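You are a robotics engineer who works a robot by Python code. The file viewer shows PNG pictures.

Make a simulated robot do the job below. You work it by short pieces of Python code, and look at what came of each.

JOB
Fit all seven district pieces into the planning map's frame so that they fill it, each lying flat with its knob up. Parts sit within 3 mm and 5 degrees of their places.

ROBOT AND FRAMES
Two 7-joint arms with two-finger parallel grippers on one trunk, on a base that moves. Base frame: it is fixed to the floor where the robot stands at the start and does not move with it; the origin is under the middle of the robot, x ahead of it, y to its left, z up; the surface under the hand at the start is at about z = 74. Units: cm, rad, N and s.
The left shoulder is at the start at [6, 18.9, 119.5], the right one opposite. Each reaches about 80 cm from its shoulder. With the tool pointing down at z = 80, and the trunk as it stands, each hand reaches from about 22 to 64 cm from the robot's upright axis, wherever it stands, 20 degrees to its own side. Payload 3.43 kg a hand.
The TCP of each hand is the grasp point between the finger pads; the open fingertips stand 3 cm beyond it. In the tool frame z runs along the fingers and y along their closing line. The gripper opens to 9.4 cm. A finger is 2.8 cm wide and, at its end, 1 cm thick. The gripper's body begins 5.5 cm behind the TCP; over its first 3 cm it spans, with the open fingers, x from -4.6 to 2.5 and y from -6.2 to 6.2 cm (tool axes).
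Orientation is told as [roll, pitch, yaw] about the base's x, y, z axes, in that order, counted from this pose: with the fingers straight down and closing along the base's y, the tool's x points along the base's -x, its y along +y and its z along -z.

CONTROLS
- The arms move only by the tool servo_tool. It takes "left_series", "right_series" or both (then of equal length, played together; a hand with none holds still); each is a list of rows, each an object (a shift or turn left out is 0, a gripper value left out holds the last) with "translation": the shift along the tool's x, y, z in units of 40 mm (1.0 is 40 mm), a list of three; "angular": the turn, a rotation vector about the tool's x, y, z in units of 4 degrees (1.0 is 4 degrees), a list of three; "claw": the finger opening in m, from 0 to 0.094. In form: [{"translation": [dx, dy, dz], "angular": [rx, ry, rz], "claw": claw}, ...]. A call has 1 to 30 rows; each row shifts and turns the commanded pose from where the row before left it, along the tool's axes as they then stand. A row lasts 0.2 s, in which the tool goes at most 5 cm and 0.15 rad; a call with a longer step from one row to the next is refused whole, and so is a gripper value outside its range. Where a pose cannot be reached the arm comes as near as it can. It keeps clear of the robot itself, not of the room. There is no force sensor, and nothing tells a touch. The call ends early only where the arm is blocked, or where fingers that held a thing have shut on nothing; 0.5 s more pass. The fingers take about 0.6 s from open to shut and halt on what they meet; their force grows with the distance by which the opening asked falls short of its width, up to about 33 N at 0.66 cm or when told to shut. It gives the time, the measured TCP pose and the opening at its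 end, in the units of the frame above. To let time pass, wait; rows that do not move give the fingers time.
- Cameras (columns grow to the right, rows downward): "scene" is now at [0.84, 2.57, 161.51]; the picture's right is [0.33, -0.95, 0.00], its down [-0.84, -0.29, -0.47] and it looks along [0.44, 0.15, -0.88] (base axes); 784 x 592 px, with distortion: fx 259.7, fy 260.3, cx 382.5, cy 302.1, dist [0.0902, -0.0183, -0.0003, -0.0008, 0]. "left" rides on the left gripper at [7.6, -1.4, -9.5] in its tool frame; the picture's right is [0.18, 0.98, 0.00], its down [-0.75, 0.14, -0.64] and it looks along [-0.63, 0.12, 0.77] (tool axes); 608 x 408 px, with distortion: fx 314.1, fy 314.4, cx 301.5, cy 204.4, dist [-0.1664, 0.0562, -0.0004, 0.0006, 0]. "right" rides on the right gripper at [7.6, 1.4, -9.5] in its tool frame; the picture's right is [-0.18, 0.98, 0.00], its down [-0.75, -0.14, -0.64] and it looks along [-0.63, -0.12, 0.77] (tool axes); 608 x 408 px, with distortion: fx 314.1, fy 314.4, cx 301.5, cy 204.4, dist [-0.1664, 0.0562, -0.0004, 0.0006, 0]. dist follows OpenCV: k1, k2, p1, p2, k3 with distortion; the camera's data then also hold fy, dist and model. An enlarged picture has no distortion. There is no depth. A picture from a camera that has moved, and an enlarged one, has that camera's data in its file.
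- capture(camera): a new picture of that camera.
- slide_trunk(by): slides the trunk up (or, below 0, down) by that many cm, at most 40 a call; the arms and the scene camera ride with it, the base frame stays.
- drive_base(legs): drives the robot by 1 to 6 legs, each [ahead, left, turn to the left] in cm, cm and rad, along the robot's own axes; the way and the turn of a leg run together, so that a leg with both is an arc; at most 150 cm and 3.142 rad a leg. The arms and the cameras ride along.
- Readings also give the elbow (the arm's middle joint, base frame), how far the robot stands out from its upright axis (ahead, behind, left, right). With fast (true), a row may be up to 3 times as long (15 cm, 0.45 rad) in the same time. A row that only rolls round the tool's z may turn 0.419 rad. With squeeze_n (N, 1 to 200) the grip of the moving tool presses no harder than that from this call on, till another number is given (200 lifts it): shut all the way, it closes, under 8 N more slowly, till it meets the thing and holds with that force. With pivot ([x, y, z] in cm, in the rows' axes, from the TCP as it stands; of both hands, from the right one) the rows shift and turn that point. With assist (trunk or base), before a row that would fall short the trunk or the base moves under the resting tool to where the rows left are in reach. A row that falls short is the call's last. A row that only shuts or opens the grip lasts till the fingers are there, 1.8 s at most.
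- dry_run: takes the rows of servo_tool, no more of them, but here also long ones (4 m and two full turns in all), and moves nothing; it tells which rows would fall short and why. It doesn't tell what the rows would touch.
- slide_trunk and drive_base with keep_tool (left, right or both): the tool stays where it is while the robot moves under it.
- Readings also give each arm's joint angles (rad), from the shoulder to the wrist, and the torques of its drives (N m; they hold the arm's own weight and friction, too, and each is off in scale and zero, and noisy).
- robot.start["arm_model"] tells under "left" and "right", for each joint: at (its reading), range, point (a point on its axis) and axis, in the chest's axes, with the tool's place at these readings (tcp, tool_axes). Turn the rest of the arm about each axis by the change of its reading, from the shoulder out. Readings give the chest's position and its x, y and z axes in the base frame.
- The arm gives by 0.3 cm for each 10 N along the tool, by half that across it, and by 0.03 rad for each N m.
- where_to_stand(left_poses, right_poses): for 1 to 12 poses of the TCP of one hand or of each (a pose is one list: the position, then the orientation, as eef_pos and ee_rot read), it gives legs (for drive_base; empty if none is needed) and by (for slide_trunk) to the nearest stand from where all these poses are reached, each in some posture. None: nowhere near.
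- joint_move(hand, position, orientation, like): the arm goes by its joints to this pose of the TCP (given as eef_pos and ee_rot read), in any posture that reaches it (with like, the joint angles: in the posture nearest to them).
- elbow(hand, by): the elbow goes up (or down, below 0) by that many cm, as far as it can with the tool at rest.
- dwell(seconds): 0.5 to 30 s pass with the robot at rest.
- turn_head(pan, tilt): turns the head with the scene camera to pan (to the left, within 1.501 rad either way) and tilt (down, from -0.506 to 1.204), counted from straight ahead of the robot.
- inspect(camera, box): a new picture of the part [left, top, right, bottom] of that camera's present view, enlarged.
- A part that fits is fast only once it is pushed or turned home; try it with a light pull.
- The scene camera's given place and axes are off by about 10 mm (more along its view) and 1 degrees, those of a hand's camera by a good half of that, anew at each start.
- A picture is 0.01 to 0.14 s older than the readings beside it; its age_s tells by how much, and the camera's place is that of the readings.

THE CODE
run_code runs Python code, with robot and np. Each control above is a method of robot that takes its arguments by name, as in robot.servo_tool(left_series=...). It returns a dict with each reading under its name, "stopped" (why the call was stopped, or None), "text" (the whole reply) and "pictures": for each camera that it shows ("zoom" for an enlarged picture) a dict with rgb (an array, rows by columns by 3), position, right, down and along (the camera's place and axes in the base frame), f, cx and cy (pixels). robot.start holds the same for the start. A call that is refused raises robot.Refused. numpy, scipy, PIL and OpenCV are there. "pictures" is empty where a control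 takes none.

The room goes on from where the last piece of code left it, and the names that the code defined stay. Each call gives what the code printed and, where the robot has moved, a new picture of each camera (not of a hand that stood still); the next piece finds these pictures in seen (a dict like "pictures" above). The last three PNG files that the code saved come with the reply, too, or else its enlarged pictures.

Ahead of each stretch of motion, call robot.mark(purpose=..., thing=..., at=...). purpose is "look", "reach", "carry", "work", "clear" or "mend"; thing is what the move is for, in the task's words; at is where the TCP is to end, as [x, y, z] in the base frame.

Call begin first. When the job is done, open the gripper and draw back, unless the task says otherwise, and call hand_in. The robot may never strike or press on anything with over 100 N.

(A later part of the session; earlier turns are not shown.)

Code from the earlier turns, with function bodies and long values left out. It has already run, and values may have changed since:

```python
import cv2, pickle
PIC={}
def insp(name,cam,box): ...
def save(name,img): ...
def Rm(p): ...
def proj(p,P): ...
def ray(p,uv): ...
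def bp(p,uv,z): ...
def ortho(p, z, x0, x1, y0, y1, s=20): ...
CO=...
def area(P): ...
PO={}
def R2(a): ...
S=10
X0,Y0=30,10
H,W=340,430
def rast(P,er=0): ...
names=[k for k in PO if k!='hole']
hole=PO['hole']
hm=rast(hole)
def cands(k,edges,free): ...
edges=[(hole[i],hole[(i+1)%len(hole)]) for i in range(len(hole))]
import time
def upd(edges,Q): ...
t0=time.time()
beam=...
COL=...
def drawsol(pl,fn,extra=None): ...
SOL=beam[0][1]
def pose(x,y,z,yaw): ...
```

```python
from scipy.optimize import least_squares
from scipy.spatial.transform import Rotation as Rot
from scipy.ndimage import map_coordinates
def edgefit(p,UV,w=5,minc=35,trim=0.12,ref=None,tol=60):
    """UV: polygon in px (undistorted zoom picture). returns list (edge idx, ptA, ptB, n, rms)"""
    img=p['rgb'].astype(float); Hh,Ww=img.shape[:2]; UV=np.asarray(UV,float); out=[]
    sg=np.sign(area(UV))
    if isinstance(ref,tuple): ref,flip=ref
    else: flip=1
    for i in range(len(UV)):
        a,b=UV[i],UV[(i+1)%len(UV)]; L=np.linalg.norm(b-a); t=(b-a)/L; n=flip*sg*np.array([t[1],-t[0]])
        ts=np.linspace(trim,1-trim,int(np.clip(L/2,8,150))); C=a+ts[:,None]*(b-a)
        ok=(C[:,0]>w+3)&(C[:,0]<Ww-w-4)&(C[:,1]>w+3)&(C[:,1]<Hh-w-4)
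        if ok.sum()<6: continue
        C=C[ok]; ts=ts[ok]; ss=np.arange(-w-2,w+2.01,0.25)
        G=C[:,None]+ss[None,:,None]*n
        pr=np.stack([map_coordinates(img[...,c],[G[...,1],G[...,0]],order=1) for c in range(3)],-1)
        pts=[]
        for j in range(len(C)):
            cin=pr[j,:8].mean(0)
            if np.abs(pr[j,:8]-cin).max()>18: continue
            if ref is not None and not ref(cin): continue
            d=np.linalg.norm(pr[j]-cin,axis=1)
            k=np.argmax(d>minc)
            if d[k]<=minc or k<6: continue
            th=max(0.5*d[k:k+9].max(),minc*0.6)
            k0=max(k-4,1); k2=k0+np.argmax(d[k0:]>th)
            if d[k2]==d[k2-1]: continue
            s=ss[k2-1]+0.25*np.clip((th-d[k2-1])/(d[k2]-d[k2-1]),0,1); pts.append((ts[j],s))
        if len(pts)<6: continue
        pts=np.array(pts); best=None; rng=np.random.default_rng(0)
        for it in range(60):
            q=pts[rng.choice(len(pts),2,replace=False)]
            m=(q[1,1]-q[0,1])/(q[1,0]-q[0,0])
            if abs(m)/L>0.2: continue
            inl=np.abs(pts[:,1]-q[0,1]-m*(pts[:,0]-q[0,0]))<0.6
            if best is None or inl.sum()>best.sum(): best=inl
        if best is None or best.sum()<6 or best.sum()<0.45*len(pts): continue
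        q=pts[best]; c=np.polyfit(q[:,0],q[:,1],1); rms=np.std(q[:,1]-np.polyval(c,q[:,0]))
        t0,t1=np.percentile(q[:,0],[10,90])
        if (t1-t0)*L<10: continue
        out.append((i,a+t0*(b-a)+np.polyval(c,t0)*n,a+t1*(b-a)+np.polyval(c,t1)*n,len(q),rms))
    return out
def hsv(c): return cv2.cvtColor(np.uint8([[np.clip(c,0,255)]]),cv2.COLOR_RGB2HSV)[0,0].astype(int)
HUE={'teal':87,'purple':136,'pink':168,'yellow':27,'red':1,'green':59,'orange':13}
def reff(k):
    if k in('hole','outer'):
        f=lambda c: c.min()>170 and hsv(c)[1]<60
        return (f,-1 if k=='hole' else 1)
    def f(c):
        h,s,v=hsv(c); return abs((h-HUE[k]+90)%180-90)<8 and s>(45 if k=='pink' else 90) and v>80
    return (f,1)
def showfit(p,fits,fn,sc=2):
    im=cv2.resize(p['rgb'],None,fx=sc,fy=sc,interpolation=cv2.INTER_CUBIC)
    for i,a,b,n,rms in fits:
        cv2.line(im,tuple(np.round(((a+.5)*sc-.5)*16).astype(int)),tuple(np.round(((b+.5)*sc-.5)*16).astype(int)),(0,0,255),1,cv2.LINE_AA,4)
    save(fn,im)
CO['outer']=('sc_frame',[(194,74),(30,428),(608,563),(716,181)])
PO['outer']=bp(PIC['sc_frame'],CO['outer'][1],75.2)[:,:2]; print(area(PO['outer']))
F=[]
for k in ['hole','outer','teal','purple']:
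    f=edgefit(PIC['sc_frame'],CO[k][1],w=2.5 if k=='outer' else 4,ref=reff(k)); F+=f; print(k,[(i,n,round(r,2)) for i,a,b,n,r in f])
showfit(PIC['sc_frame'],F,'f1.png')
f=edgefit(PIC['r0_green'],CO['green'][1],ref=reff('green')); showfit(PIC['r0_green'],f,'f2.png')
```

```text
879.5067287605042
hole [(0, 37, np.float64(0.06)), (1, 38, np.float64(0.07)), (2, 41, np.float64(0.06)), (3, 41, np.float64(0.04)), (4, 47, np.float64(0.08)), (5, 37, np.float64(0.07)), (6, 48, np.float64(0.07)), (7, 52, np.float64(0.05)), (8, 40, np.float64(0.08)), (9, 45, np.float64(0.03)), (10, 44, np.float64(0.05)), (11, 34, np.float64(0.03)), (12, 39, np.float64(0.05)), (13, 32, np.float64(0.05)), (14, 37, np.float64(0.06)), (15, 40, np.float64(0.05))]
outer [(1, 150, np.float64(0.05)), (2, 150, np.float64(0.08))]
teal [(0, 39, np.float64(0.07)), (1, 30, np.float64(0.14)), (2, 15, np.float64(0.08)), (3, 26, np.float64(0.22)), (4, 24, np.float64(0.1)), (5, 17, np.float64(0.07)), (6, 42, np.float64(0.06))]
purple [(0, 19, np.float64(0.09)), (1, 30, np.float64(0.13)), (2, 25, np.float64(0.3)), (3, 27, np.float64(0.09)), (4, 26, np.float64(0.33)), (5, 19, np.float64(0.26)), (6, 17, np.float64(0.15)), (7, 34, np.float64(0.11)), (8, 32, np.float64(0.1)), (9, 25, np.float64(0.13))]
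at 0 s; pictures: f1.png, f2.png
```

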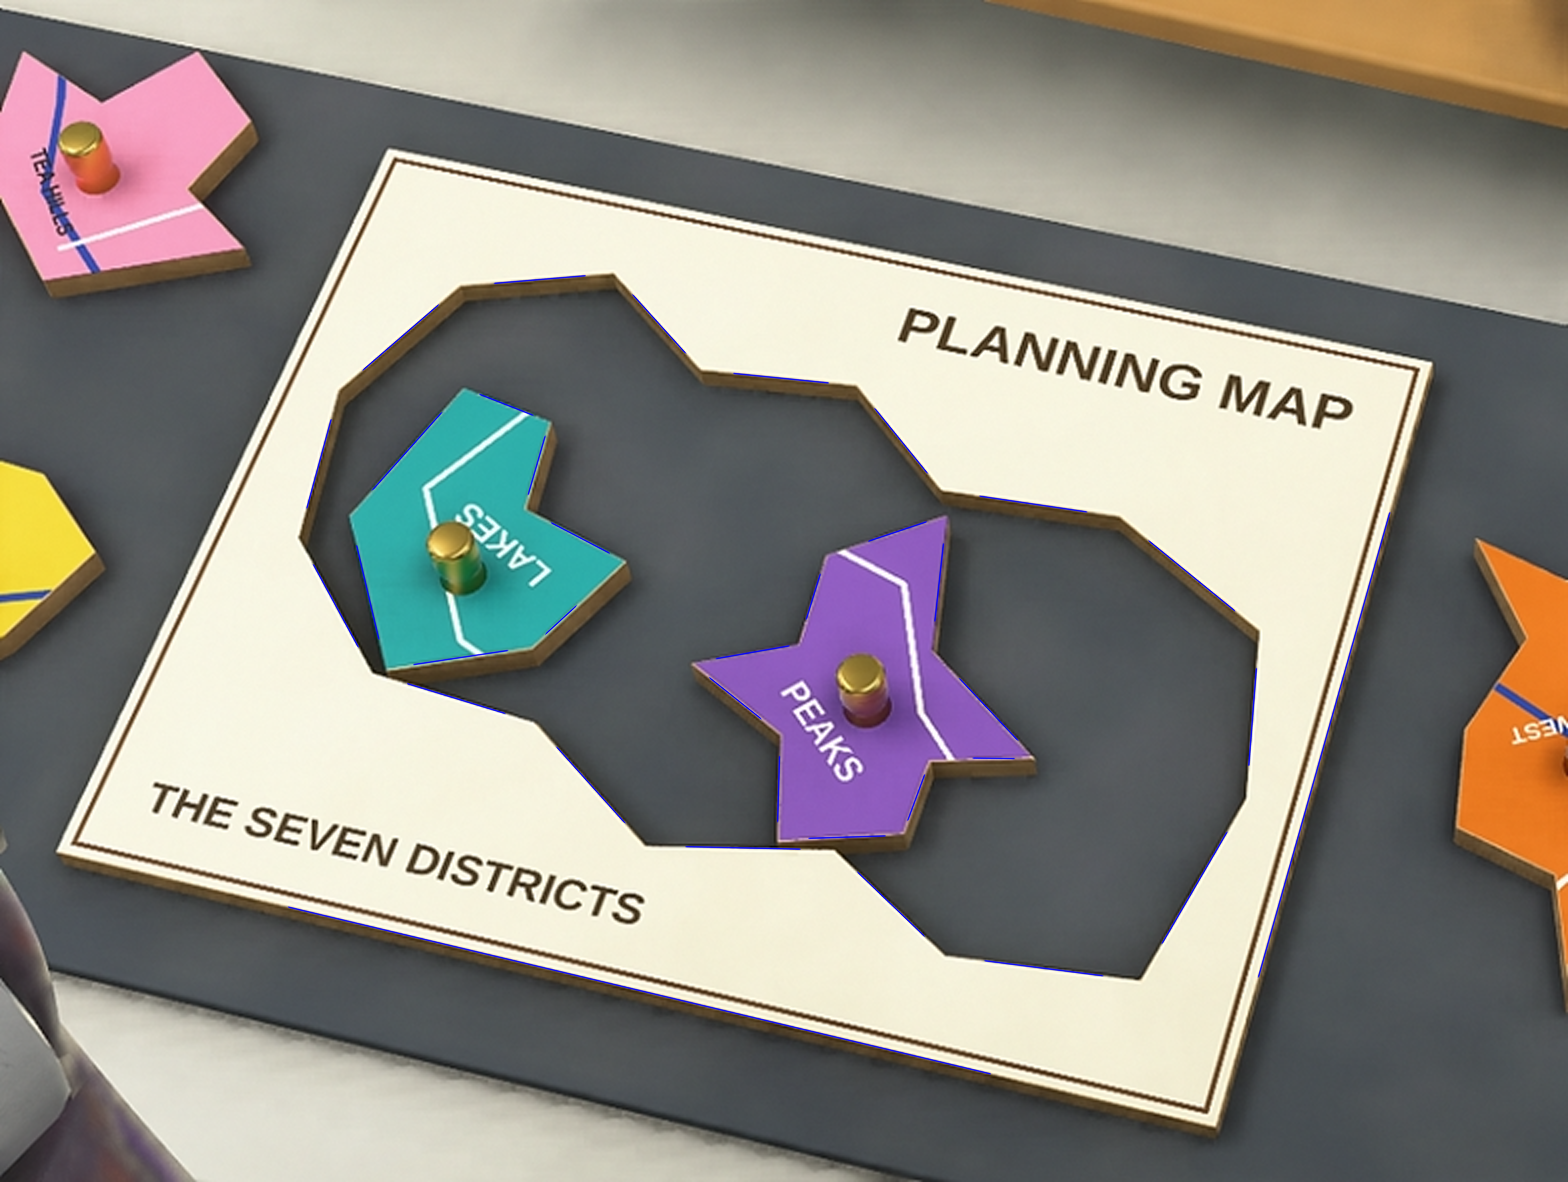

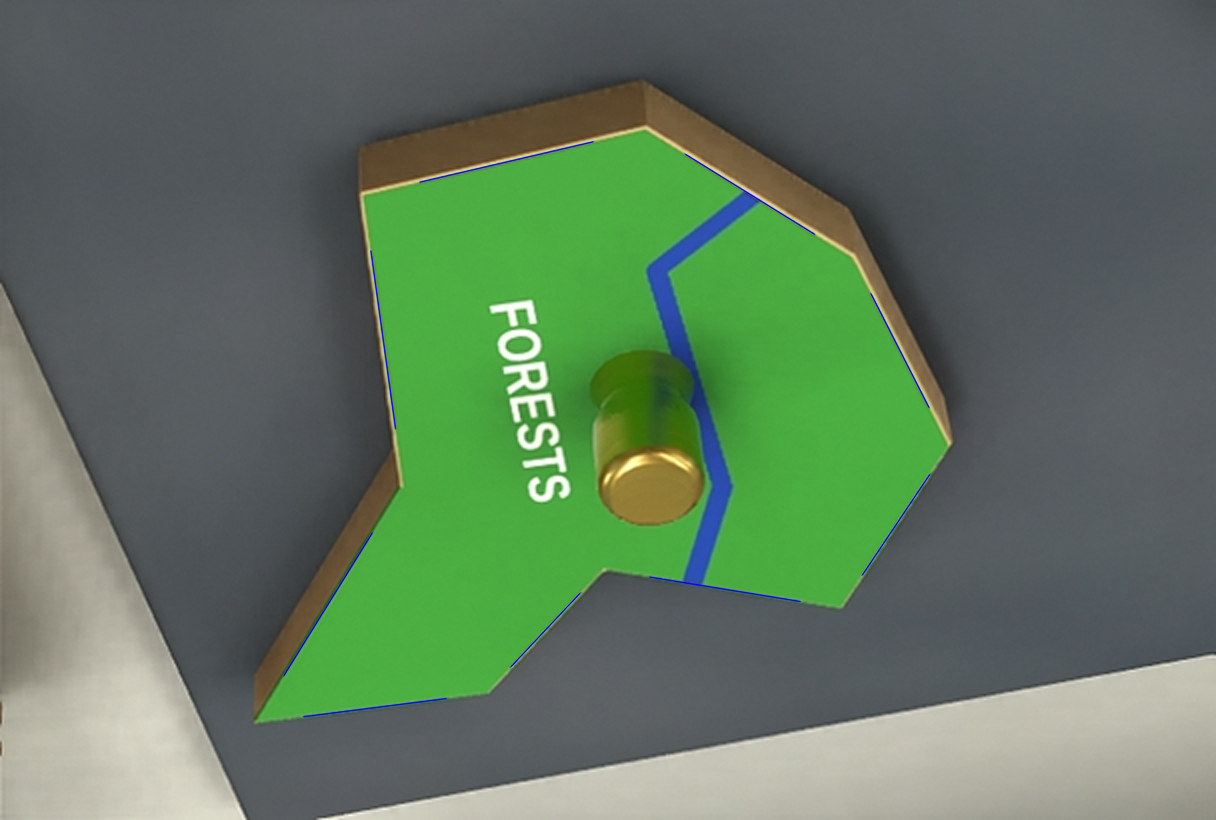

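```python
np.set_printoptions(suppress=True,linewidth=160,precision=3)
CAMS=['scene','left','right']
def camof(n): return 'scene' if n.startswith('sc') else ('left' if n[0]=='l' else 'right')
M=[[('sc_frame',(608,563)),('r0_frame',(316,61)),('l0_b',(137,48))],[('sc_frame',(570,489)),('r0_frame',(369,117)),('l0_b',(229,116))],[('sc_frame',(473,477)),('r0_frame',(475,77)),('l0_b',(326,116))],
[('sc_frame',(624,398)),('r0_frame',(333,223)),('l0_b',(245,200))],[('sc_frame',(629,318)),('r0_frame',(341,288)),('l0_b',(295,268))],[('sc_frame',(560,259)),('r0_frame',(409,304))],[('sc_frame',(429,193)),('r0_frame',(531,304))],
[('sc_right',(366,463)),('r0_red',(442,63))],[('sc_right',(495,535)),('r0_red',(154,51))],[('sc_frame',(30,428)),('l0_a',(271,66))],[('sc_frame',(150,268)),('l0_a',(227,300))],[('sc_frame',(232,194)),('l0_a',(168,308))],
[('sc_left',(370,373)),('l0_yellow',(99,275))],[('sc_left',(303,322)),('l0_yellow',(283,357))],[('l0_orange',(74,46)),('r0_orange',(278,39))],[('l0_orange',(41,121)),('r0_orange',(189,177))],[('l0_orange',(274,318)),('r0_orange',(335,385))]]
def corr(p,d):
    q=dict(p); R=Rot.from_matrix(Rm(p)).as_matrix(); R2_=R@Rot.from_rotvec(d[3:]).as_matrix()
    q['position']=p['position']+R@d[:3]; q['right'],q['down'],q['along']=R2_.T; return q
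SIG={'scene':np.array([1,1,1.5,.017,.017,.017]),'left':np.array([.5,.5,.7,.009,.009,.009]),'right':np.array([.5,.5,.7,.009,.009,.009])}
def res0(x):
    D={c:x[6*i:6*i+6] for i,c in enumerate(CAMS)}; P=x[18:].reshape(-1,3); r=[D[c]/SIG[c] for c in CAMS]
    for m,X in zip(M,P):
        for n,uv in m: r.append((proj(corr(PIC[n],D[camof(n)]),X)-uv)/1.0)
    return np.concatenate(r)
x0=np.r_[np.zeros(18),np.concatenate([bp(PIC[m[1][0]],m[1][1],75) for m in M])]
s=least_squares(res0,x0,loss='soft_l1'); print(s.x[:18].reshape(3,6)); print(s.x[18:].reshape(-1,3)); print(s.fun[18:].round(1))
D0={c:s.x[6*i:6*i+6].copy() for i,c in enumerate(CAMS)}
```

```text
[[-0.891 -0.572  0.24   0.005 -0.013  0.003]
 [-0.064 -0.054 -0.718  0.001  0.003 -0.005]
 [-0.071 -0.016  0.65  -0.003 -0.008  0.006]]
[[35.573 16.422 74.467]
 [39.157 19.927 74.446]
 [38.101 25.353 74.442]
 [45.612 18.948 74.422]
 [50.967 20.451 74.295]
 [53.46  25.711 74.376]
 [55.715 35.24  73.834]
 [38.993  1.547 74.042]
 [37.045 -5.951 74.503]
 [32.861 50.783 74.194]
 [47.984 50.123 75.97 ]
 [51.357 46.549 74.44 ]
 [42.376 54.489 74.417]
 [44.258 60.023 74.542]
 [42.367  8.39  74.623]
 [46.176  5.656 74.563]
 [55.22  10.091 74.454]]
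[ -0.    0.4   0.2   0.4  -0.   -0.1   0.   -0.    0.    0.    0.   -0.    0.3  -0.2   0.   -0.3   0.1   0.   -0.3   0.5  -0.4  -0.4   0.    2.3   0.   -0.8
  -0.2  -1.4  -0.1   0.1   0.   -0.    0.   -0.   -0.2   0.4  -0.1   0.6   0.1   0.1   0.1  -0.   -0.    0.   -0.    0.   -0.   -0.7  -0.1  -0.6  -0.3 -60.7
  -0.4  -4.2   0.    0.2   0.1   0.2   0.1   0.4   0.1   0.2   0.2   0.9   0.1   0.3  -0.   -0.3   0.1   0.3   0.1   0.7  -0.2  -0.5  -0.   -0.7   0.2   0.5]
at 0 s; pictures: none, as the robot has not moved
```

```python
M.pop(10); M.pop(6)
x0=np.r_[np.zeros(18),np.concatenate([bp(PIC[m[1][0]],m[1][1],75) for m in M])]
s=least_squares(res0,x0,loss='soft_l1'); D0={c:s.x[6*i:6*i+6].copy() for i,c in enumerate(CAMS)}; zz=np.median(s.x[18:].reshape(-1,3)[:,2]); print(zz)
PAR={}; PRI={}   # name -> value ; name -> (mean, sigma)
def addpar(n,v,sig,mean=None):
    PAR[n]=np.array(v,float).ravel().copy(); PRI[n]=(PAR[n].copy() if mean is None else np.array(mean,float),np.broadcast_to(np.array(sig,float),PAR[n].shape).copy())
for c in CAMS: addpar('cam_'+c,D0[c],SIG[c],np.zeros(6))
addpar('zp',[zz+.1],1.0,[75.0]); addpar('dzf',[-.2],0.5)
CUR={}
for k,(pn,uv) in CO.items():
    P=bp(corr(PIC[pn],D0[camof(pn)]),uv,zz)[:,:2]
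    if k in('hole','outer'): c=np.array([47,33.]); inst='frame0'
    else: c=P.mean(0); inst=k+'0'
    addpar('sh_'+k,P-c,0.5); addpar('po_'+inst,[c[0],c[1],0],[5,5,.3]); CUR[k]=inst
SHOT={}; OBS=[]
def addshot(sid,cam,p,stand=0):
    SHOT[sid]=dict(cam=cam,pos=np.array(p['position']),R=Rot.from_matrix(Rm(p)).as_matrix(),stand=stand,pics=[])
    addpar('sn_'+sid,np.zeros(6),[.05,.05,.05,.002,.002,.002])
def shotpose(sid,V=None):
    V=V or PAR; s=SHOT[sid]; d=V['cam_'+s['cam']]+V['sn_'+sid]
    pos=s['pos']+s['R']@d[:3]; R=s['R']@Rot.from_rotvec(d[3:]).as_matrix()
    st=V.get('st_%d'%s['stand'])
    if st is not None:
        Rz=Rot.from_rotvec([st[3],st[4],st[2]]).as_matrix(); c=np.array([0,0,75.]); pos=Rz@(pos-c)+c+[st[0],st[1],0]; R=Rz@R
    return pos,R
def cpic(sid,p):
    q=dict(p); q['position'],R=shotpose(sid); q['right'],q['down'],q['along']=R.T; return q
def place(k,inst,L,V=None):
    """local points (n,2|3) -> world"""
    V=V or PAR; po=V['po_'+inst]; L=np.atleast_2d(L)
    if L.shape[1]==2: L=np.c_[L,np.zeros(len(L))]
    c,s_=np.cos(po[2]),np.sin(po[2]); Wd=L@np.array([[c,s_,0],[-s_,c,0],[0,0,1]])
    z=V['zp'][0]+(V['dzf'][0] if k in('hole','outer') else 0)
    if len(po)==6: Wd=Wd@Rot.from_rotvec([po[4],po[5],0]).as_matrix().T; z=z+po[3]
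    return Wd+[po[0],po[1],z]
def poly(k,inst=None,V=None):
    V=V or PAR; return place(k,inst or CUR[k],V['sh_'+k].reshape(-1,2),V)
def detect(sid,keys=None,w=5,insts=None):
    global OBS
    s=SHOT[sid]; s.setdefault('insts',dict(CUR))
    if insts: s['insts'].update(insts)
    keys=keys or list(s['insts'])
    OBS=[o for o in OBS if not(o['sid']==sid and o['k'] in keys)]; cnt={}
    for k in keys:
        inst=s['insts'][k]; P=poly(k,inst); E=[];X=[];Wt=[];PI=[]
        for pi,p in enumerate(s['pics']):
            q=cpic(sid,p)
            if ((P-q['position'])@q['along']).min()<2: continue
            for i,a,b,n,rms in edgefit(p,proj(q,P),w=min(w,2.5) if k=='outer' else w,ref=reff(k)):
                for u in(a,b):
                    E.append(i); X.append([(u[0]-p['cx'])/p['f'],(u[1]-p['cy'])/p['f'],1]); PI.append(pi)
                    dist=np.linalg.norm(P[i]-q['position']); Wt.append(1/np.hypot(0.5/p['f'],0.012/dist))
        if E: OBS.append(dict(sid=sid,k=k,inst=inst,E=np.array(E),X=np.array(X),W=np.array(Wt),PI=np.array(PI))); cnt[k]=len(set(E))
    return cnt
def obsres(o,V,cache):
    if o['sid'] not in cache: cache[o['sid']]=shotpose(o['sid'],V)
    pos,R=cache[o['sid']]; key=(o['k'],o['inst'])
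    if key not in cache: cache[key]=poly(o['k'],o['inst'],V)
    Q=(cache[key]-pos)@R; N=np.cross(Q,np.roll(Q,-1,0)); N/=np.hypot(N[:,0],N[:,1])[:,None]
    return (N[o['E']]*o['X']).sum(1)*o['W']
def deps(o):
    s=SHOT[o['sid']]; return ['cam_'+s['cam'],'sn_'+o['sid'],'st_%d'%s['stand'],'sh_'+o['k'],'po_'+o['inst'],'zp']+(['dzf'] if o['k'] in('hole','outer') else [])
EXTRA=[]  # (deps, fn(V))
def solve(free=None,iters=6,c=1.5,verb=True):
    global COV
    free=list(free or PAR); idx={}; n=0
    for k in free: idx[k]=slice(n,n+len(PAR[k])); n+=len(PAR[k])
    terms=[(deps(o),(lambda V,o=o:obsres(o,V,{})),True) for o in OBS]+[(d,f,False) for d,f in EXTRA]
    for it in range(iters):
        A=np.zeros((n,n)); g=np.zeros(n); allr=[]
        for k in free:
            m,sg=PRI[k]; A[idx[k],idx[k]]+=np.diag(1/sg**2); g[idx[k]]+=(PAR[k]-m)/sg**2
        for dp,fn,rob in terms:
            dp=[d for d in dp if d in idx]
            if not dp: continue
            r=fn(PAR); J=[]; ii=[]
            for d in dp:
                for j in range(len(PAR[d])):
                    v=PAR[d][j]; PAR[d][j]=v+1e-6; J.append((fn(PAR)-r)/1e-6); PAR[d][j]=v; ii.append(idx[d].start+j)
            J=np.array(J).T; wt=1/(1+(r/(c*(4 if it==0 else 1)))**2) if rob else np.ones(len(r))
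            A[np.ix_(ii,ii)]+=J.T@(J*wt[:,None]); g[ii]+=J.T@(r*wt)
            if rob: allr.append(r)
        dx=-np.linalg.solve(A,g)
        for k in free: PAR[k]+=dx[idx[k]]
    C=np.linalg.inv(A); COV={k:np.sqrt(np.diag(C)[idx[k]]) for k in free}
    if verb and allr: allr=np.concatenate(allr); print('n',len(allr),'med|r|',np.median(np.abs(allr)).round(2),'>3:',(np.abs(allr)>3).sum())
for sid,cam in [('S0','scene'),('L0','left'),('R0','right')]:
    addshot(sid,cam,PIC['s_'+cam]); SHOT[sid]['pics']=[p for n,p in PIC.items() if not n.startswith('s_') and camof(n)==cam and n!='sc_all']
for w in (9,5,4):
    for sid in SHOT: c_=detect(sid,w=w); print(sid,c_)
    solve()
for k in ['cam_scene','cam_left','cam_right','zp','dzf']: print(k,PAR[k],COV[k])
P=poly('outer'); print(P, np.linalg.norm(np.roll(P,-1,0)-P,axis=1))
```

```text
74.35158812747434
S0 {'hole': 16, 'teal': 7, 'purple': 10, 'pink': 8, 'yellow': 6, 'red': 8, 'orange': 8, 'outer': 2}
L0 {'hole': 10, 'teal': 6, 'purple': 4, 'pink': 1, 'yellow': 9, 'green': 4, 'orange': 9, 'outer': 2}
R0 {'hole': 9, 'purple': 10, 'red': 10, 'green': 9, 'orange': 5, 'outer': 2}
n 574 med|r| 0.24 >3: 3
S0 {'hole': 16, 'teal': 7, 'purple': 10, 'pink': 8, 'yellow': 6, 'red': 8, 'orange': 8, 'outer': 3}
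L0 {'hole': 10, 'teal': 6, 'purple': 4, 'pink': 2, 'yellow': 9, 'green': 5, 'orange': 9, 'outer': 2}
R0 {'hole': 9, 'purple': 10, 'red': 10, 'green': 9, 'orange': 5, 'outer': 2}
n 604 med|r| 0.25 >3: 0
S0 {'hole': 16, 'teal': 7, 'purple': 10, 'pink': 8, 'yellow': 7, 'red': 8, 'orange': 8, 'outer': 2}
L0 {'hole': 10, 'teal': 6, 'purple': 4, 'pink': 2, 'yellow': 9, 'green': 5, 'orange': 9, 'outer': 2}
R0 {'hole': 9, 'purple': 10, 'red': 10, 'green': 9, 'orange': 5, 'outer': 2}
n 604 med|r| 0.25 >3: 0
cam_scene [-0.386 -0.913  0.31   0.001 -0.018  0.004] [0.425 0.403 0.557 0.003 0.004 0.005]
cam_left [ 0.206 -0.047 -0.714  0.    -0.001 -0.003] [0.374 0.355 0.451 0.002 0.004 0.005]
cam_right [-0.287 -0.007  0.644 -0.003 -0.002  0.006] [0.365 0.345 0.444 0.003 0.004 0.005]
zp [74.725] [0.446]
dzf [-0.236] [0.011]
[[59.09  52.973 74.489]
 [32.822 50.701 74.489]
 [35.507 16.435 74.489]
 [61.88  18.529 74.489]] [26.366 34.371 26.456 34.557]
at 0 s; pictures: none, as the robot has not moved
```

```python
# edge pairs from the puzzle solution
AE=[(k,i,Q[i],Q[(i+1)%len(Q)]) for k,(th,Q) in SOL.items() for i in range(len(Q))]+[('hole',i,hole[(i+1)%16],hole[i]) for i in range(16)]
PAIRS=[]
for a,(k,i,p,q) in enumerate(AE):
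    d=[np.linalg.norm(p-q2)+np.linalg.norm(q-p2) if k2!=k else 99 for k2,i2,p2,q2 in AE]; b=int(np.argmin(d))
    if a<b: PAIRS.append((k,i,AE[b][0],AE[b][1]))
print(len(PAIRS),len(AE))
def sh(k): return PAR['sh_'+k].reshape(-1,2)
def at2(k,po): return sh(k)@R2(po[2]).T+po[:2]
def gaps(PL):
    out=[]
    for k,i,k2,j in PAIRS:
        if k not in PL or k2 not in PL: continue
        A=PL[k]; B=PL[k2]; a,b=A[i],A[(i+1)%len(A)]; c,d=B[j],B[(j+1)%len(B)]
        t=(d-c)/np.linalg.norm(d-c); n=np.array([t[1],-t[0]])*(-1 if k2=='hole' else 1)
        out.append((k,k2,i,(a*.9+b*.1-c)@n,(a*.1+b*.9-c)@n))
    return out
def layout(verb=True):
    global TGT,GAP
    Hh=poly('hole')[:,:2]; off=Hh.mean(0)-hole.mean(0)
    x0=np.r_[np.concatenate([np.r_[SOL[k][1].mean(0)+off,(SOL[k][0]+np.pi)%(2*np.pi)-np.pi] for k in names]),.2,.2]
    def f(x):
        PL={k:at2(k,x[3*i:3*i+3]) for i,k in enumerate(names)}; PL['hole']=Hh
        return np.array([[g[3]-x[-1 if g[1]=='hole' else -2],g[4]-x[-1 if g[1]=='hole' else -2]] for g in gaps(PL)]).ravel()
    s=least_squares(f,x0,loss='soft_l1',f_scale=.03); TGT={k:s.x[3*i:3*i+3] for i,k in enumerate(names)}; GAP=s.x[-2:]
    if verb: print('gap piece-piece, piece-frame',s.x[-2:],'rms',s.fun.std().round(3),'max',np.abs(s.fun).max().round(3))
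layout()
KP={'red':[('R0','r0_red',(337,266)),('S0','sc_right',(461,400))],'purple':[('S0','sc_frame',(431,337)),('R0','r0_purple',(503,217))],'yellow':[('L0','l0_yellow',(287,271)),('S0','sc_left',(268,372))],
'teal':[('S0','sc_frame',(225,270)),('L0','l0_a',(115,249))],'orange':[('L0','l0_orange',(173,248)),('S0','sc_right',(277,236))],'green':[('R0','r0_green',(326,245))],'pink':[('S0','sc_left',(360,166))]}
def tri(L):
    A=np.zeros((3,3)); b=np.zeros(3)
    for sid,pn,uv in L:
        q=cpic(sid,PIC[pn]); d=ray(q,uv); d/=np.linalg.norm(d); Mx=np.eye(3)-np.outer(d,d); A+=Mx; b+=Mx@q['position']
    return np.linalg.solve(A,b)
def centroid(P):
    Q=np.roll(P,-1,0); cr=P[:,0]*Q[:,1]-P[:,1]*Q[:,0]; return ((P+Q)*cr[:,None]).sum(0)/(3*cr.sum())
KN={}
for k,L in KP.items():
    X=tri(L) if len(L)>1 else bp(cpic(L[0][0],PIC[L[0][1]]),L[0][2],PAR['zp'][0]+2.5)
    po=PAR['po_'+CUR[k]]; KN[k]=R2(-po[2])@(X[:2]-po[:2])
    print(k,'knob',X,'h',(X[2]-PAR['zp'][0]).round(2),'local',KN[k],'centroid',centroid(sh(k)),'-> tgt',R2(TGT[k][2])@KN[k]+TGT[k][:2],'turn',np.degrees(TGT[k][2]-po[2]).round(1))
def pdist(A,B):
    f=lambda A,B:min(-cv2.pointPolygonTest(B.astype(np.float32),(float(a[0]),float(a[1])),True) for a in A)
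    return min(f(A,B),f(B,A))
print('teal target vs purple now',pdist(at2('teal',TGT['teal']),poly('purple')[:,:2]))
print('purple target vs teal now',pdist(at2('purple',TGT['purple']),poly('teal')[:,:2]))
def plan_img(fn):
    im=ortho(cpic('S0',PIC['sc_frame']),PAR['zp'][0],33,61,15,54,30).copy()
    f=lambda P: np.round(np.c_[(54-P[:,1])*30-.5,(61-P[:,0])*30-.5]*16).astype(np.int32)
    for k in names: cv2.polylines(im,[f(at2(k,TGT[k]))],True,COL[k],1,cv2.LINE_AA,4)
    save(fn,im)
plan_img('plan.png')
```

```text
39 78
gap piece-piece, piece-frame [0.175 0.127] rms 0.016 max 0.074
red knob [43.648 -2.36  75.358] h 0.63 local [0.836 0.374] centroid [ 0.041 -0.147] -> tgt [49.674 32.606] turn 90.0
purple knob [44.526 30.269 76.832] h 2.11 local [-0.505 -0.478] centroid [ 0.161 -0.024] -> tgt [51.644 38.882] turn 42.4
yellow knob [39.559 59.104 76.524] h 1.8 local [-0.397 -0.704] centroid [-0.176 -0.356] -> tgt [42.969 31.901] turn -37.1
teal knob [45.094 43.657 76.403] h 1.68 local [-1.653  0.123] centroid [-0.534  0.443] -> tgt [49.554 24.582] turn -151.3
orange knob [49.577  9.931 76.605] h 1.88 local [ 0.093 -0.622] centroid [ 0.129 -0.676] -> tgt [49.518 46.341] turn 150.0
green knob [57.213 -0.09  77.225] h 2.5 local [-1.816  0.848] centroid [-0.577  0.152] -> tgt [44.694 41.501] turn -84.7
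pink knob [54.468 60.709 77.225] h 2.5 local [-1.708 -0.008] centroid [-0.735  0.227] -> tgt [41.635 22.909] turn 51.8
teal target vs purple now -0.2136954503621738
purple target vs teal now -0.058199312242708384
at 0 s; pictures: plan.png
```

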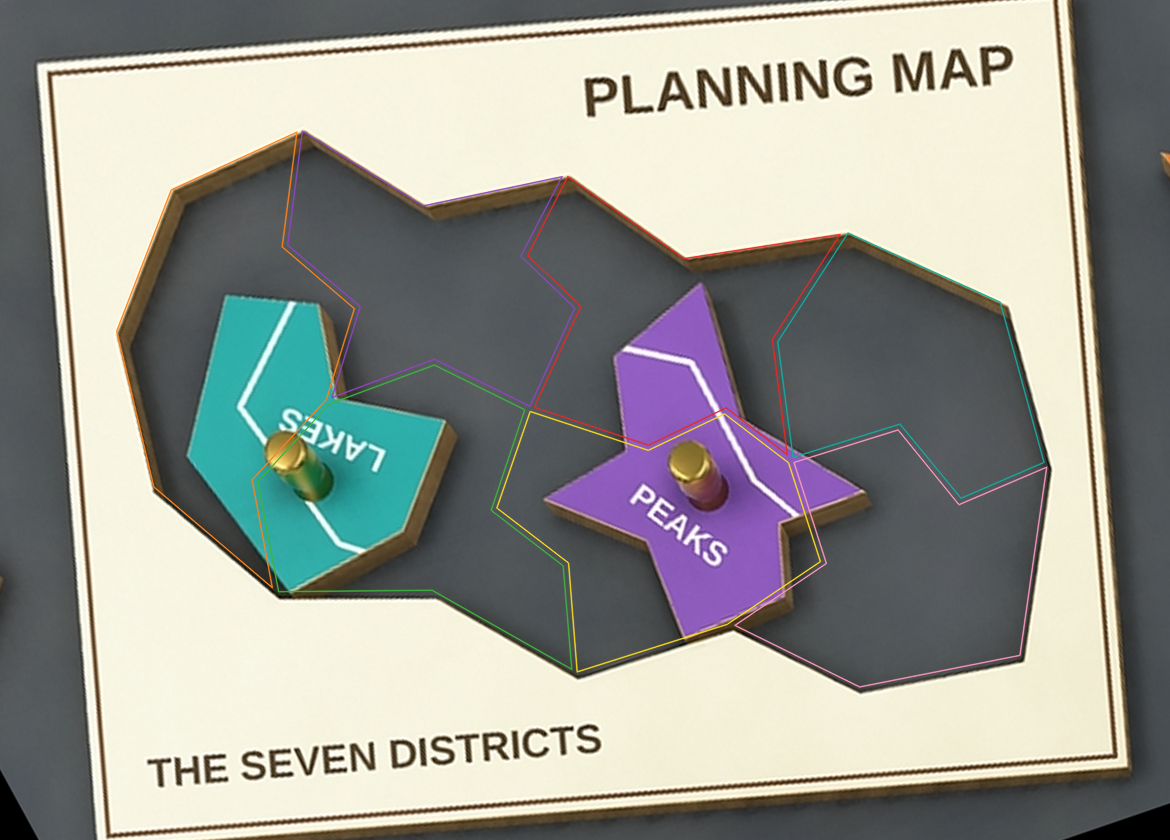

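```python
z=insp('l0_f1','left',[150,100,260,190])
z=insp('l0_f2','left',[365,135,475,225])
z=insp('r0_f1','right',[140,145,250,235])
def Rtool(rpy): return Rot.from_euler('xyz',rpy).as_matrix()@np.diag([-1.,1,-1])
st=robot.start; Rt=Rtool(st['left_ee_rot']); tp=np.array(st['left_eef_pos'])
for n,sg in (('l0_f1',-1),('l0_f2',1)):
    pts=np.array([[x,sg*4.71,zz_] for zz_ in (3,0) for x in (1.4,0,-1.4)])@Rt.T+tp
    print(n,proj(PIC[n],pts).round(0).tolist(),'\n  ',proj(cpic('L0',PIC[n]),pts).round(0).tolist())
```

```text
l0_f1 [[289.0, 77.0], [292.0, 204.0], [295.0, 316.0], [194.0, 234.0], [205.0, 374.0], [214.0, 495.0]] 
   [[294.0, 102.0], [297.0, 221.0], [299.0, 326.0], [205.0, 254.0], [214.0, 384.0], [222.0, 497.0]]
l0_f2 [[242.0, 79.0], [191.0, 188.0], [145.0, 285.0], [334.0, 253.0], [267.0, 370.0], [209.0, 471.0]] 
   [[202.0, 96.0], [155.0, 199.0], [113.0, 291.0], [281.0, 264.0], [221.0, 373.0], [168.0, 469.0]]
at 0 s; pictures: 021_zoom.png, 022_zoom.png, 023_zoom.png
```

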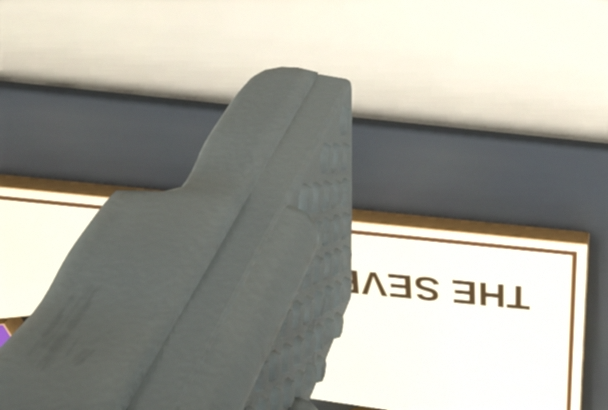

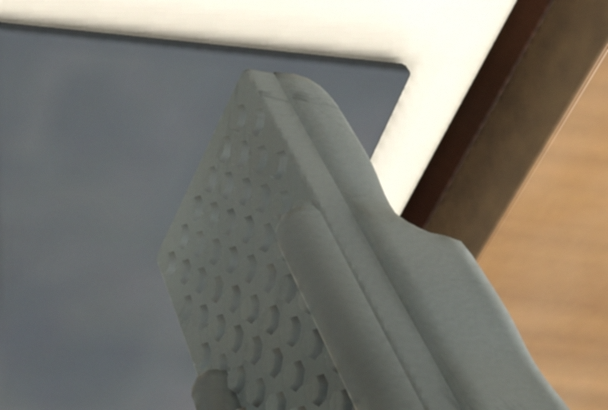

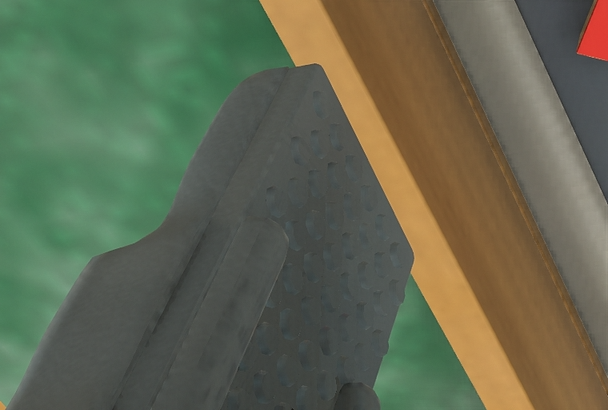

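```python
z=insp('r0_f2','right',[365,105,475,195])
```

```text
at 0 s; pictures: 024_zoom.png
```

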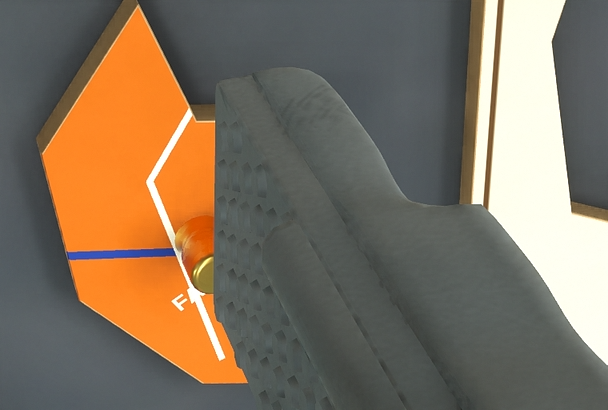

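```python
FT={'left':[('l0_f1',(351,79),1,-1),('l0_f1',(351,292),-1,-1),('l0_f2',(244,69),1,1),('l0_f2',(157,262),-1,1)],
    'right':[('r0_f1',(322,63),1,-1),('r0_f1',(415,258),-1,-1),('r0_f2',(215,81),1,1),('r0_f2',(215,316),-1,1)]}
addpar('fing',[1.35,4.7,3.0],[.15,.05,.05])
def mkf(h):
    Rt=Rtool(robot.start[h+'_ee_rot']); tp=np.array(robot.start[h+'_eef_pos'])
    def f(V):
        fw,fo,fz=V['fing']
        return np.concatenate([(proj(corr(PIC[n],V['cam_'+h]),Rt@np.array([a*fw,b*fo,fz])+tp)-uv)/[3,5] for n,uv,a,b in FT[h]])
    return f
EXTRA=[(['cam_'+h,'fing'],mkf(h)) for h in FT]
solve()
for k in ['cam_scene','cam_left','cam_right','zp','dzf','fing']: print(k,PAR[k],COV[k])
for d,f in EXTRA: print(f(PAR))
P=poly('outer'); print(P, np.linalg.norm(np.roll(P,-1,0)-P,axis=1))
for h in FT:
    Rt=Rtool(robot.start[h+'_ee_rot']); tp=np.array(robot.start[h+'_eef_pos']); p=PIC['s_'+h]; print(Rt.T@(p['position']-tp),'\n',(Rt.T@Rm(p)).T)
layout()
```

```text
n 604 med|r| 0.25 >3: 0
cam_scene [-0.62  -0.739  0.9    0.002 -0.016  0.01 ] [0.197 0.224 0.181 0.003 0.003 0.002]
cam_left [-0.277  0.274 -0.782 -0.    -0.005  0.002] [0.041 0.06  0.16  0.002 0.002 0.002]
cam_right [-0.123 -0.154  0.188 -0.003 -0.005  0.011] [0.039 0.059 0.155 0.003 0.002 0.002]
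zp [75.537] [0.173]
dzf [-0.232] [0.01]
fing [1.352 4.676 3.004] [0.024 0.046 0.05 ]
[ 0.009 -0.028 -0.141  1.138  0.229 -0.109 -0.397 -0.507]
[-0.415  0.158  0.352  0.313  0.561  0.437 -0.412 -1.475]
[[58.817 52.535 75.306]
 [32.712 50.444 75.306]
 [35.156 16.391 75.306]
 [61.369 18.312 75.306]] [26.189 34.141 26.283 34.318]
[ 7.529 -1.496 -9.417] 
 [[ 0.187  0.982 -0.002]
 [-0.753  0.142 -0.642]
 [-0.631  0.122  0.766]]
[ 7.728  1.619 -9.535] 
 [[-0.186  0.983 -0.001]
 [-0.754 -0.143 -0.641]
 [-0.63  -0.118  0.768]]
gap piece-piece, piece-frame [0.172 0.125] rms 0.016 max 0.071
at 0 s; pictures: none, as the robot has not moved
```

```python
robot.mark(purpose='reach',thing='district pieces',at=[27.3,62.9,104.0])
rd=robot.drive_base(legs=[[10,10,0]])
print(rd['text'])
```

```text
t: 1.8
left_eef_pos: [27.5, 63.05, 103.72]
left_ee_rot: [-0.004, 0.004, -0.001]
left_opening: 9.42
left_joint angles: [1.248, 0.269, 0.443, 1.812, -0.002, 0.618, -1.248]
left_joint torques: [-1.0, -13.16, -9.64, -4.54, -0.09, 0.07, 0.14]
left_elbow: [21.35, 45.28, 144.38]
right_eef_pos: [44.8, 10.68, 98.99]
right_ee_rot: [-0.003, 0.003, -0.002]
right_opening: 9.39
right_joint angles: [-0.586, 0.405, 0.4, 1.897, 0.0, 0.442, 0.586]
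right_joint torques: [0.25, -8.49, -7.06, -3.39, 0.1, -0.08, -0.07]
right_elbow: [32.92, 2.55, 142.69]
trunk travel left (down, up): [-76.7, 22.3]
robot x, y, heading: [9.49, 10.03, -0.005]
stands out: [40.5, 25.4, 59.2, 27.7]
chest position: [10.0, 10.4, 119.51]
chest axes: [[1.0, -0.0019, -0.0017], [0.0018, 1.0, -0.0027], [0.0017, 0.0027, 1.0]]
head pan, tilt: [0.332, 1.086]
at 2 s; pictures: scene, right, left
```

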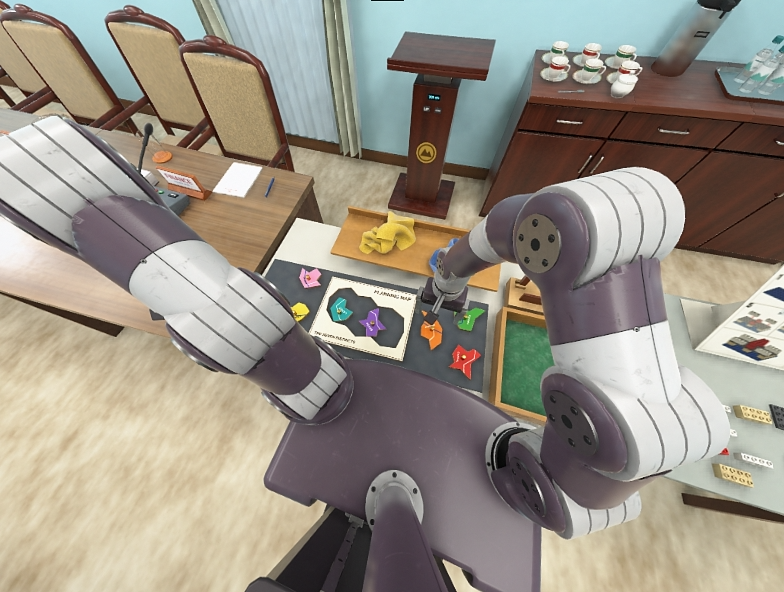

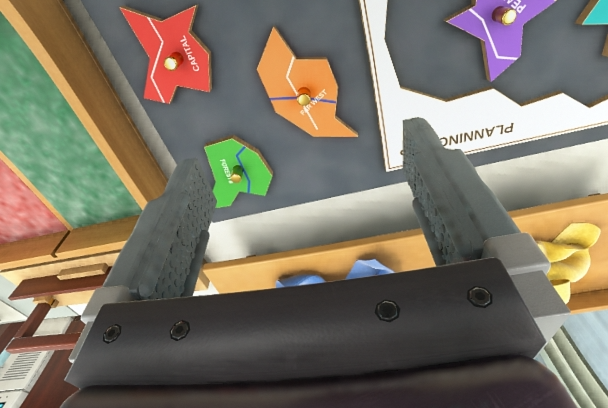

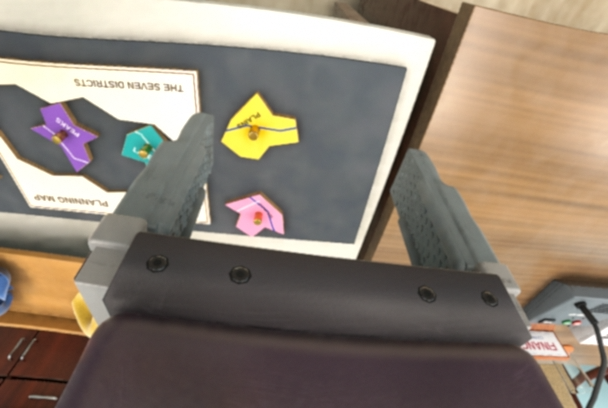

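```python
SZ={'scene':(784,592),'left':(608,408),'right':(608,408)}
SNS=[.12,.12,.12,.002,.002,.002]
for sid in SHOT: PRI['sn_'+sid]=(np.zeros(6),np.array(SNS))
def shoot(sid,cam,keys=None,boxes=(),stand=1,insts=None):
    p=robot.capture(camera=cam)['pictures'][cam]; addshot(sid,cam,p,stand); PRI['sn_'+sid]=(np.zeros(6),np.array(SNS))
    s=SHOT[sid]; s['raw']=p; s['insts']=dict(CUR); s['named']={}; q=cpic(sid,p); Wd,Hd=SZ[cam]; B=[(None,b) for b in boxes]
    for k in (names if keys is None else keys):
        P=poly(k); d=(P-q['position'])@Rm(q)
        if d[:,2].min()<2 or np.abs(d[:,:2]/d[:,2:]).max()>1.6: continue
        uv=proj(q,np.r_[P,place(k,CUR[k],np.r_[KN[k],2.5])]); lo=np.maximum(uv.min(0)-6,0); hi=np.minimum(uv.max(0)+6,[Wd,Hd])
        if (hi-lo).min()<20: continue
        if hi[0]-lo[0]<100: c=np.clip((lo[0]+hi[0])/2,50,Wd-50); lo[0],hi[0]=c-50,c+50
        B.append((k,[*lo,*hi]))
    for k,b in B:
        z=robot.inspect(camera=cam,box=[int(v) for v in b])['pictures']['zoom']; s['pics'].append(z)
        if k: s['named'][k]=z
    return s
shoot('S1','scene',boxes=[[300,265,425,365]])
shoot('L1','left',boxes=[[0,50,130,225],[60,55,220,165]])
shoot('R1','right',boxes=[[350,0,520,180],[470,0,608,150]])
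for w in (14,6,4):
    for sid in ['S1','L1','R1']: c_=detect(sid,w=w); print(sid,c_)
    solve()
for k in ['cam_scene','cam_left','cam_right','zp','dzf','fing']+['sn_'+s for s in SHOT]: print(k,PAR[k],COV[k])
P=poly('outer'); print(P, np.linalg.norm(np.roll(P,-1,0)-P,axis=1)); layout()
```

```text
S1 {'hole': 16, 'teal': 7, 'purple': 10, 'pink': 8, 'yellow': 5, 'red': 10, 'green': 6, 'orange': 9, 'outer': 3}
L1 {'hole': 11, 'teal': 4, 'purple': 10, 'pink': 8, 'yellow': 9, 'outer': 3}
R1 {'hole': 8, 'teal': 2, 'purple': 6, 'red': 10, 'green': 9, 'orange': 9, 'outer': 2}
n 1376 med|r| 0.27 >3: 2
S1 {'hole': 16, 'teal': 7, 'purple': 10, 'pink': 8, 'yellow': 5, 'red': 10, 'green': 7, 'orange': 9, 'outer': 4}
L1 {'hole': 11, 'teal': 4, 'purple': 10, 'pink': 8, 'yellow': 9, 'outer': 3}
R1 {'hole': 8, 'teal': 2, 'purple': 8, 'red': 10, 'green': 9, 'orange': 9, 'outer': 2}
n 1432 med|r| 0.28 >3: 0
S1 {'hole': 16, 'teal': 7, 'purple': 10, 'pink': 8, 'yellow': 5, 'red': 10, 'green': 7, 'orange': 9, 'outer': 4}
L1 {'hole': 11, 'teal': 4, 'purple': 10, 'pink': 8, 'yellow': 9, 'outer': 3}
R1 {'hole': 8, 'teal': 2, 'purple': 8, 'red': 10, 'green': 9, 'orange': 9, 'outer': 2}
n 1436 med|r| 0.27 >3: 0
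cam_scene [-0.623 -0.465  0.744  0.007 -0.016  0.008] [0.162 0.15  0.208 0.002 0.002 0.002]
cam_left [-0.299  0.232 -0.767 -0.003 -0.003  0.   ] [0.034 0.054 0.159 0.002 0.002 0.002]
cam_right [-0.101 -0.198  0.189 -0.006 -0.006  0.011] [0.032 0.051 0.154 0.002 0.002 0.002]
zp [75.406] [0.18]
dzf [-0.23] [0.006]
fing [1.351 4.673 3.003] [0.024 0.046 0.05 ]
sn_S0 [-0.015 -0.013  0.039 -0.     0.    -0.   ] [0.093 0.094 0.087 0.001 0.001 0.001]
sn_L0 [ 0.034 -0.027  0.038  0.001 -0.     0.001] [0.079 0.075 0.076 0.001 0.001 0.001]
sn_R0 [-0.05   0.111  0.107 -0.001  0.001 -0.   ] [0.087 0.079 0.079 0.001 0.001 0.001]
sn_S1 [ 0.006  0.006 -0.034  0.    -0.     0.   ] [0.093 0.094 0.087 0.001 0.001 0.001]
sn_L1 [ 0.081 -0.061 -0.043 -0.001  0.001 -0.   ] [0.087 0.082 0.079 0.001 0.001 0.001]
sn_R1 [-0.043  0.001 -0.076  0.    -0.001  0.001] [0.078 0.074 0.075 0.001 0.001 0.001]
[[58.874 52.326 75.175]
 [32.87  50.396 75.175]
 [35.382 16.361 75.175]
 [61.392 18.291 75.175]] [26.075 34.128 26.082 34.128]
gap piece-piece, piece-frame [0.15  0.147] rms 0.015 max 0.064
at 2 s; pictures: 048_zoom.png, 049_zoom.png, 050_zoom.png
```

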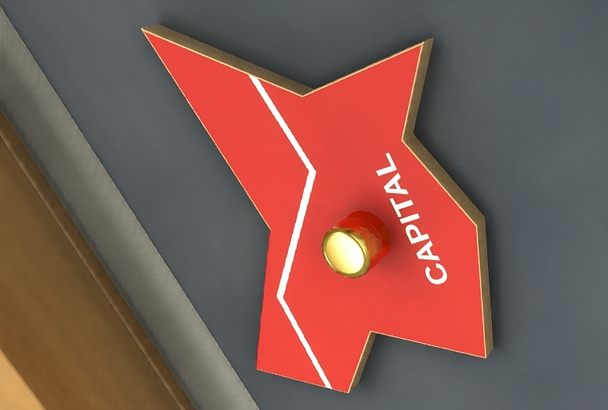

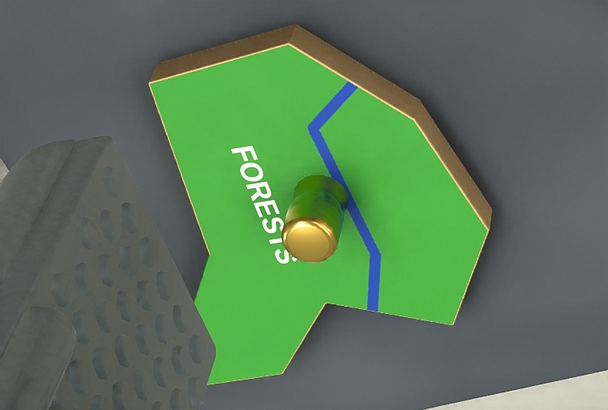

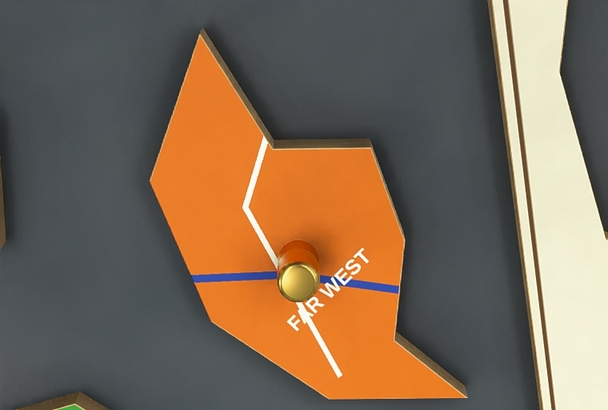

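```python
from scipy.optimize import minimize
from scipy.ndimage import gaussian_filter
def knobhull(q,k,inst,c,r,h):
    a=np.linspace(0,2*np.pi,48,endpoint=False); C=np.c_[np.cos(a),np.sin(a)]
    L=np.vstack([np.c_[c+C*rr,np.full(48,zz_)] for rr,zz_ in ((r,0),(r,h-.2),(r-.06,h-.06),(r-.2,h))])
    uv=proj(q,place(k,inst,L)); Hl=cv2.convexHull(uv.astype(np.float32))[:,0].astype(float)
    Hl=np.r_[Hl,Hl[:1]]; s=np.r_[0,np.cumsum(np.linalg.norm(np.diff(Hl,axis=0),axis=1))]; t=np.linspace(0,s[-1],120,endpoint=False)
    return np.c_[np.interp(t,s,Hl[:,0]),np.interp(t,s,Hl[:,1])]
def gradimg(p,sig):
    im=p['rgb'].astype(float); g=sum(gaussian_filter(im[...,c],sig,order=o)**2 for c in range(3) for o in((0,1),(1,0)))
    return np.minimum(np.sqrt(g)*sig,18)
VIEWS={k:[] for k in names}
for sid,s in SHOT.items():
    for k in names:
        best=None
        for p in s['pics']:
            q=cpic(sid,p); uv=knobhull(q,k,CUR[k],KN[k],.7,2.0)
            if uv.min()>12 and uv[:,0].max()<p['rgb'].shape[1]-12 and uv[:,1].max()<p['rgb'].shape[0]-12 and (best is None or p['f']>best['f']): best=q
        n=sum(len(set(o['E'])) for o in OBS if o['sid']==sid and o['k']==k)
        if best is not None and n>=6: VIEWS[k].append((sid,best,gradimg(best,3),gradimg(best,1.2)))
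KN['red']=np.array([.3,.3])
def ksc(k,c,r,h,lv): return -sum(map_coordinates(v[lv],knobhull(v[1],k,CUR[k],c,r,h).T[::-1],order=1).mean() for v in VIEWS[k])
rows=[]
for k in names:
    g=np.arange(-.6,.61,.1); c=min((KN[k]+[a,b] for a in g for b in g),key=lambda c:ksc(k,c,.7,2.0,2))
    x=np.r_[c,.7,2.0]; o=minimize(lambda x:ksc(k,x[:2],x[2],x[3],3),x,method='Nelder-Mead',options=dict(initial_simplex=np.vstack([x,x+np.eye(4)*.06]),xatol=.002,fatol=.01))
    KN[k]=o.x[:2]; print(k,o.x,[v[0] for v in VIEWS[k]])
    row=[]
    for sid,q,_,_ in VIEWS[k][:5]:
        uv=knobhull(q,k,CUR[k],*[o.x[:2],o.x[2],o.x[3]]); m=uv.mean(0); sc=110/np.ptp(uv,axis=0).max()
        A=np.array([[sc,0,80-sc*m[0]],[0,sc,80-sc*m[1]]]); im=cv2.warpAffine(q['rgb'],A,(160,160),flags=cv2.INTER_CUBIC)
        for u in (uv*sc+A[:,2])[::4]: cv2.circle(im,tuple(np.round(u).astype(int)),1,(0,255,255),-1)
        row.append(im)
    rows.append(np.vstack(row+[np.zeros((160,160,3),np.uint8)]*(5-len(row))))
save('kn.png',np.hstack(rows))
```

```text
teal [-1.748  0.05   0.673  1.977] ['S0', 'L0', 'S1']
purple [-0.371 -0.303  0.686  1.995] ['S0', 'R0', 'S1', 'L1', 'R1']
pink [-1.316  0.403  0.665  2.085] ['S0', 'S1', 'L1']
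yellow [-0.5   -0.765  0.667  2.128] ['S0', 'L0', 'L1']
red [0.208 0.491 0.692 2.08 ] ['S0', 'R0', 'S1', 'R1']
green [-1.32   0.795  0.69   2.037] ['R0', 'S1', 'R1']
orange [ 0.053 -0.585  0.687  2.025] ['S0', 'L0', 'S1', 'R1']
at 2 s; pictures: kn.png
```

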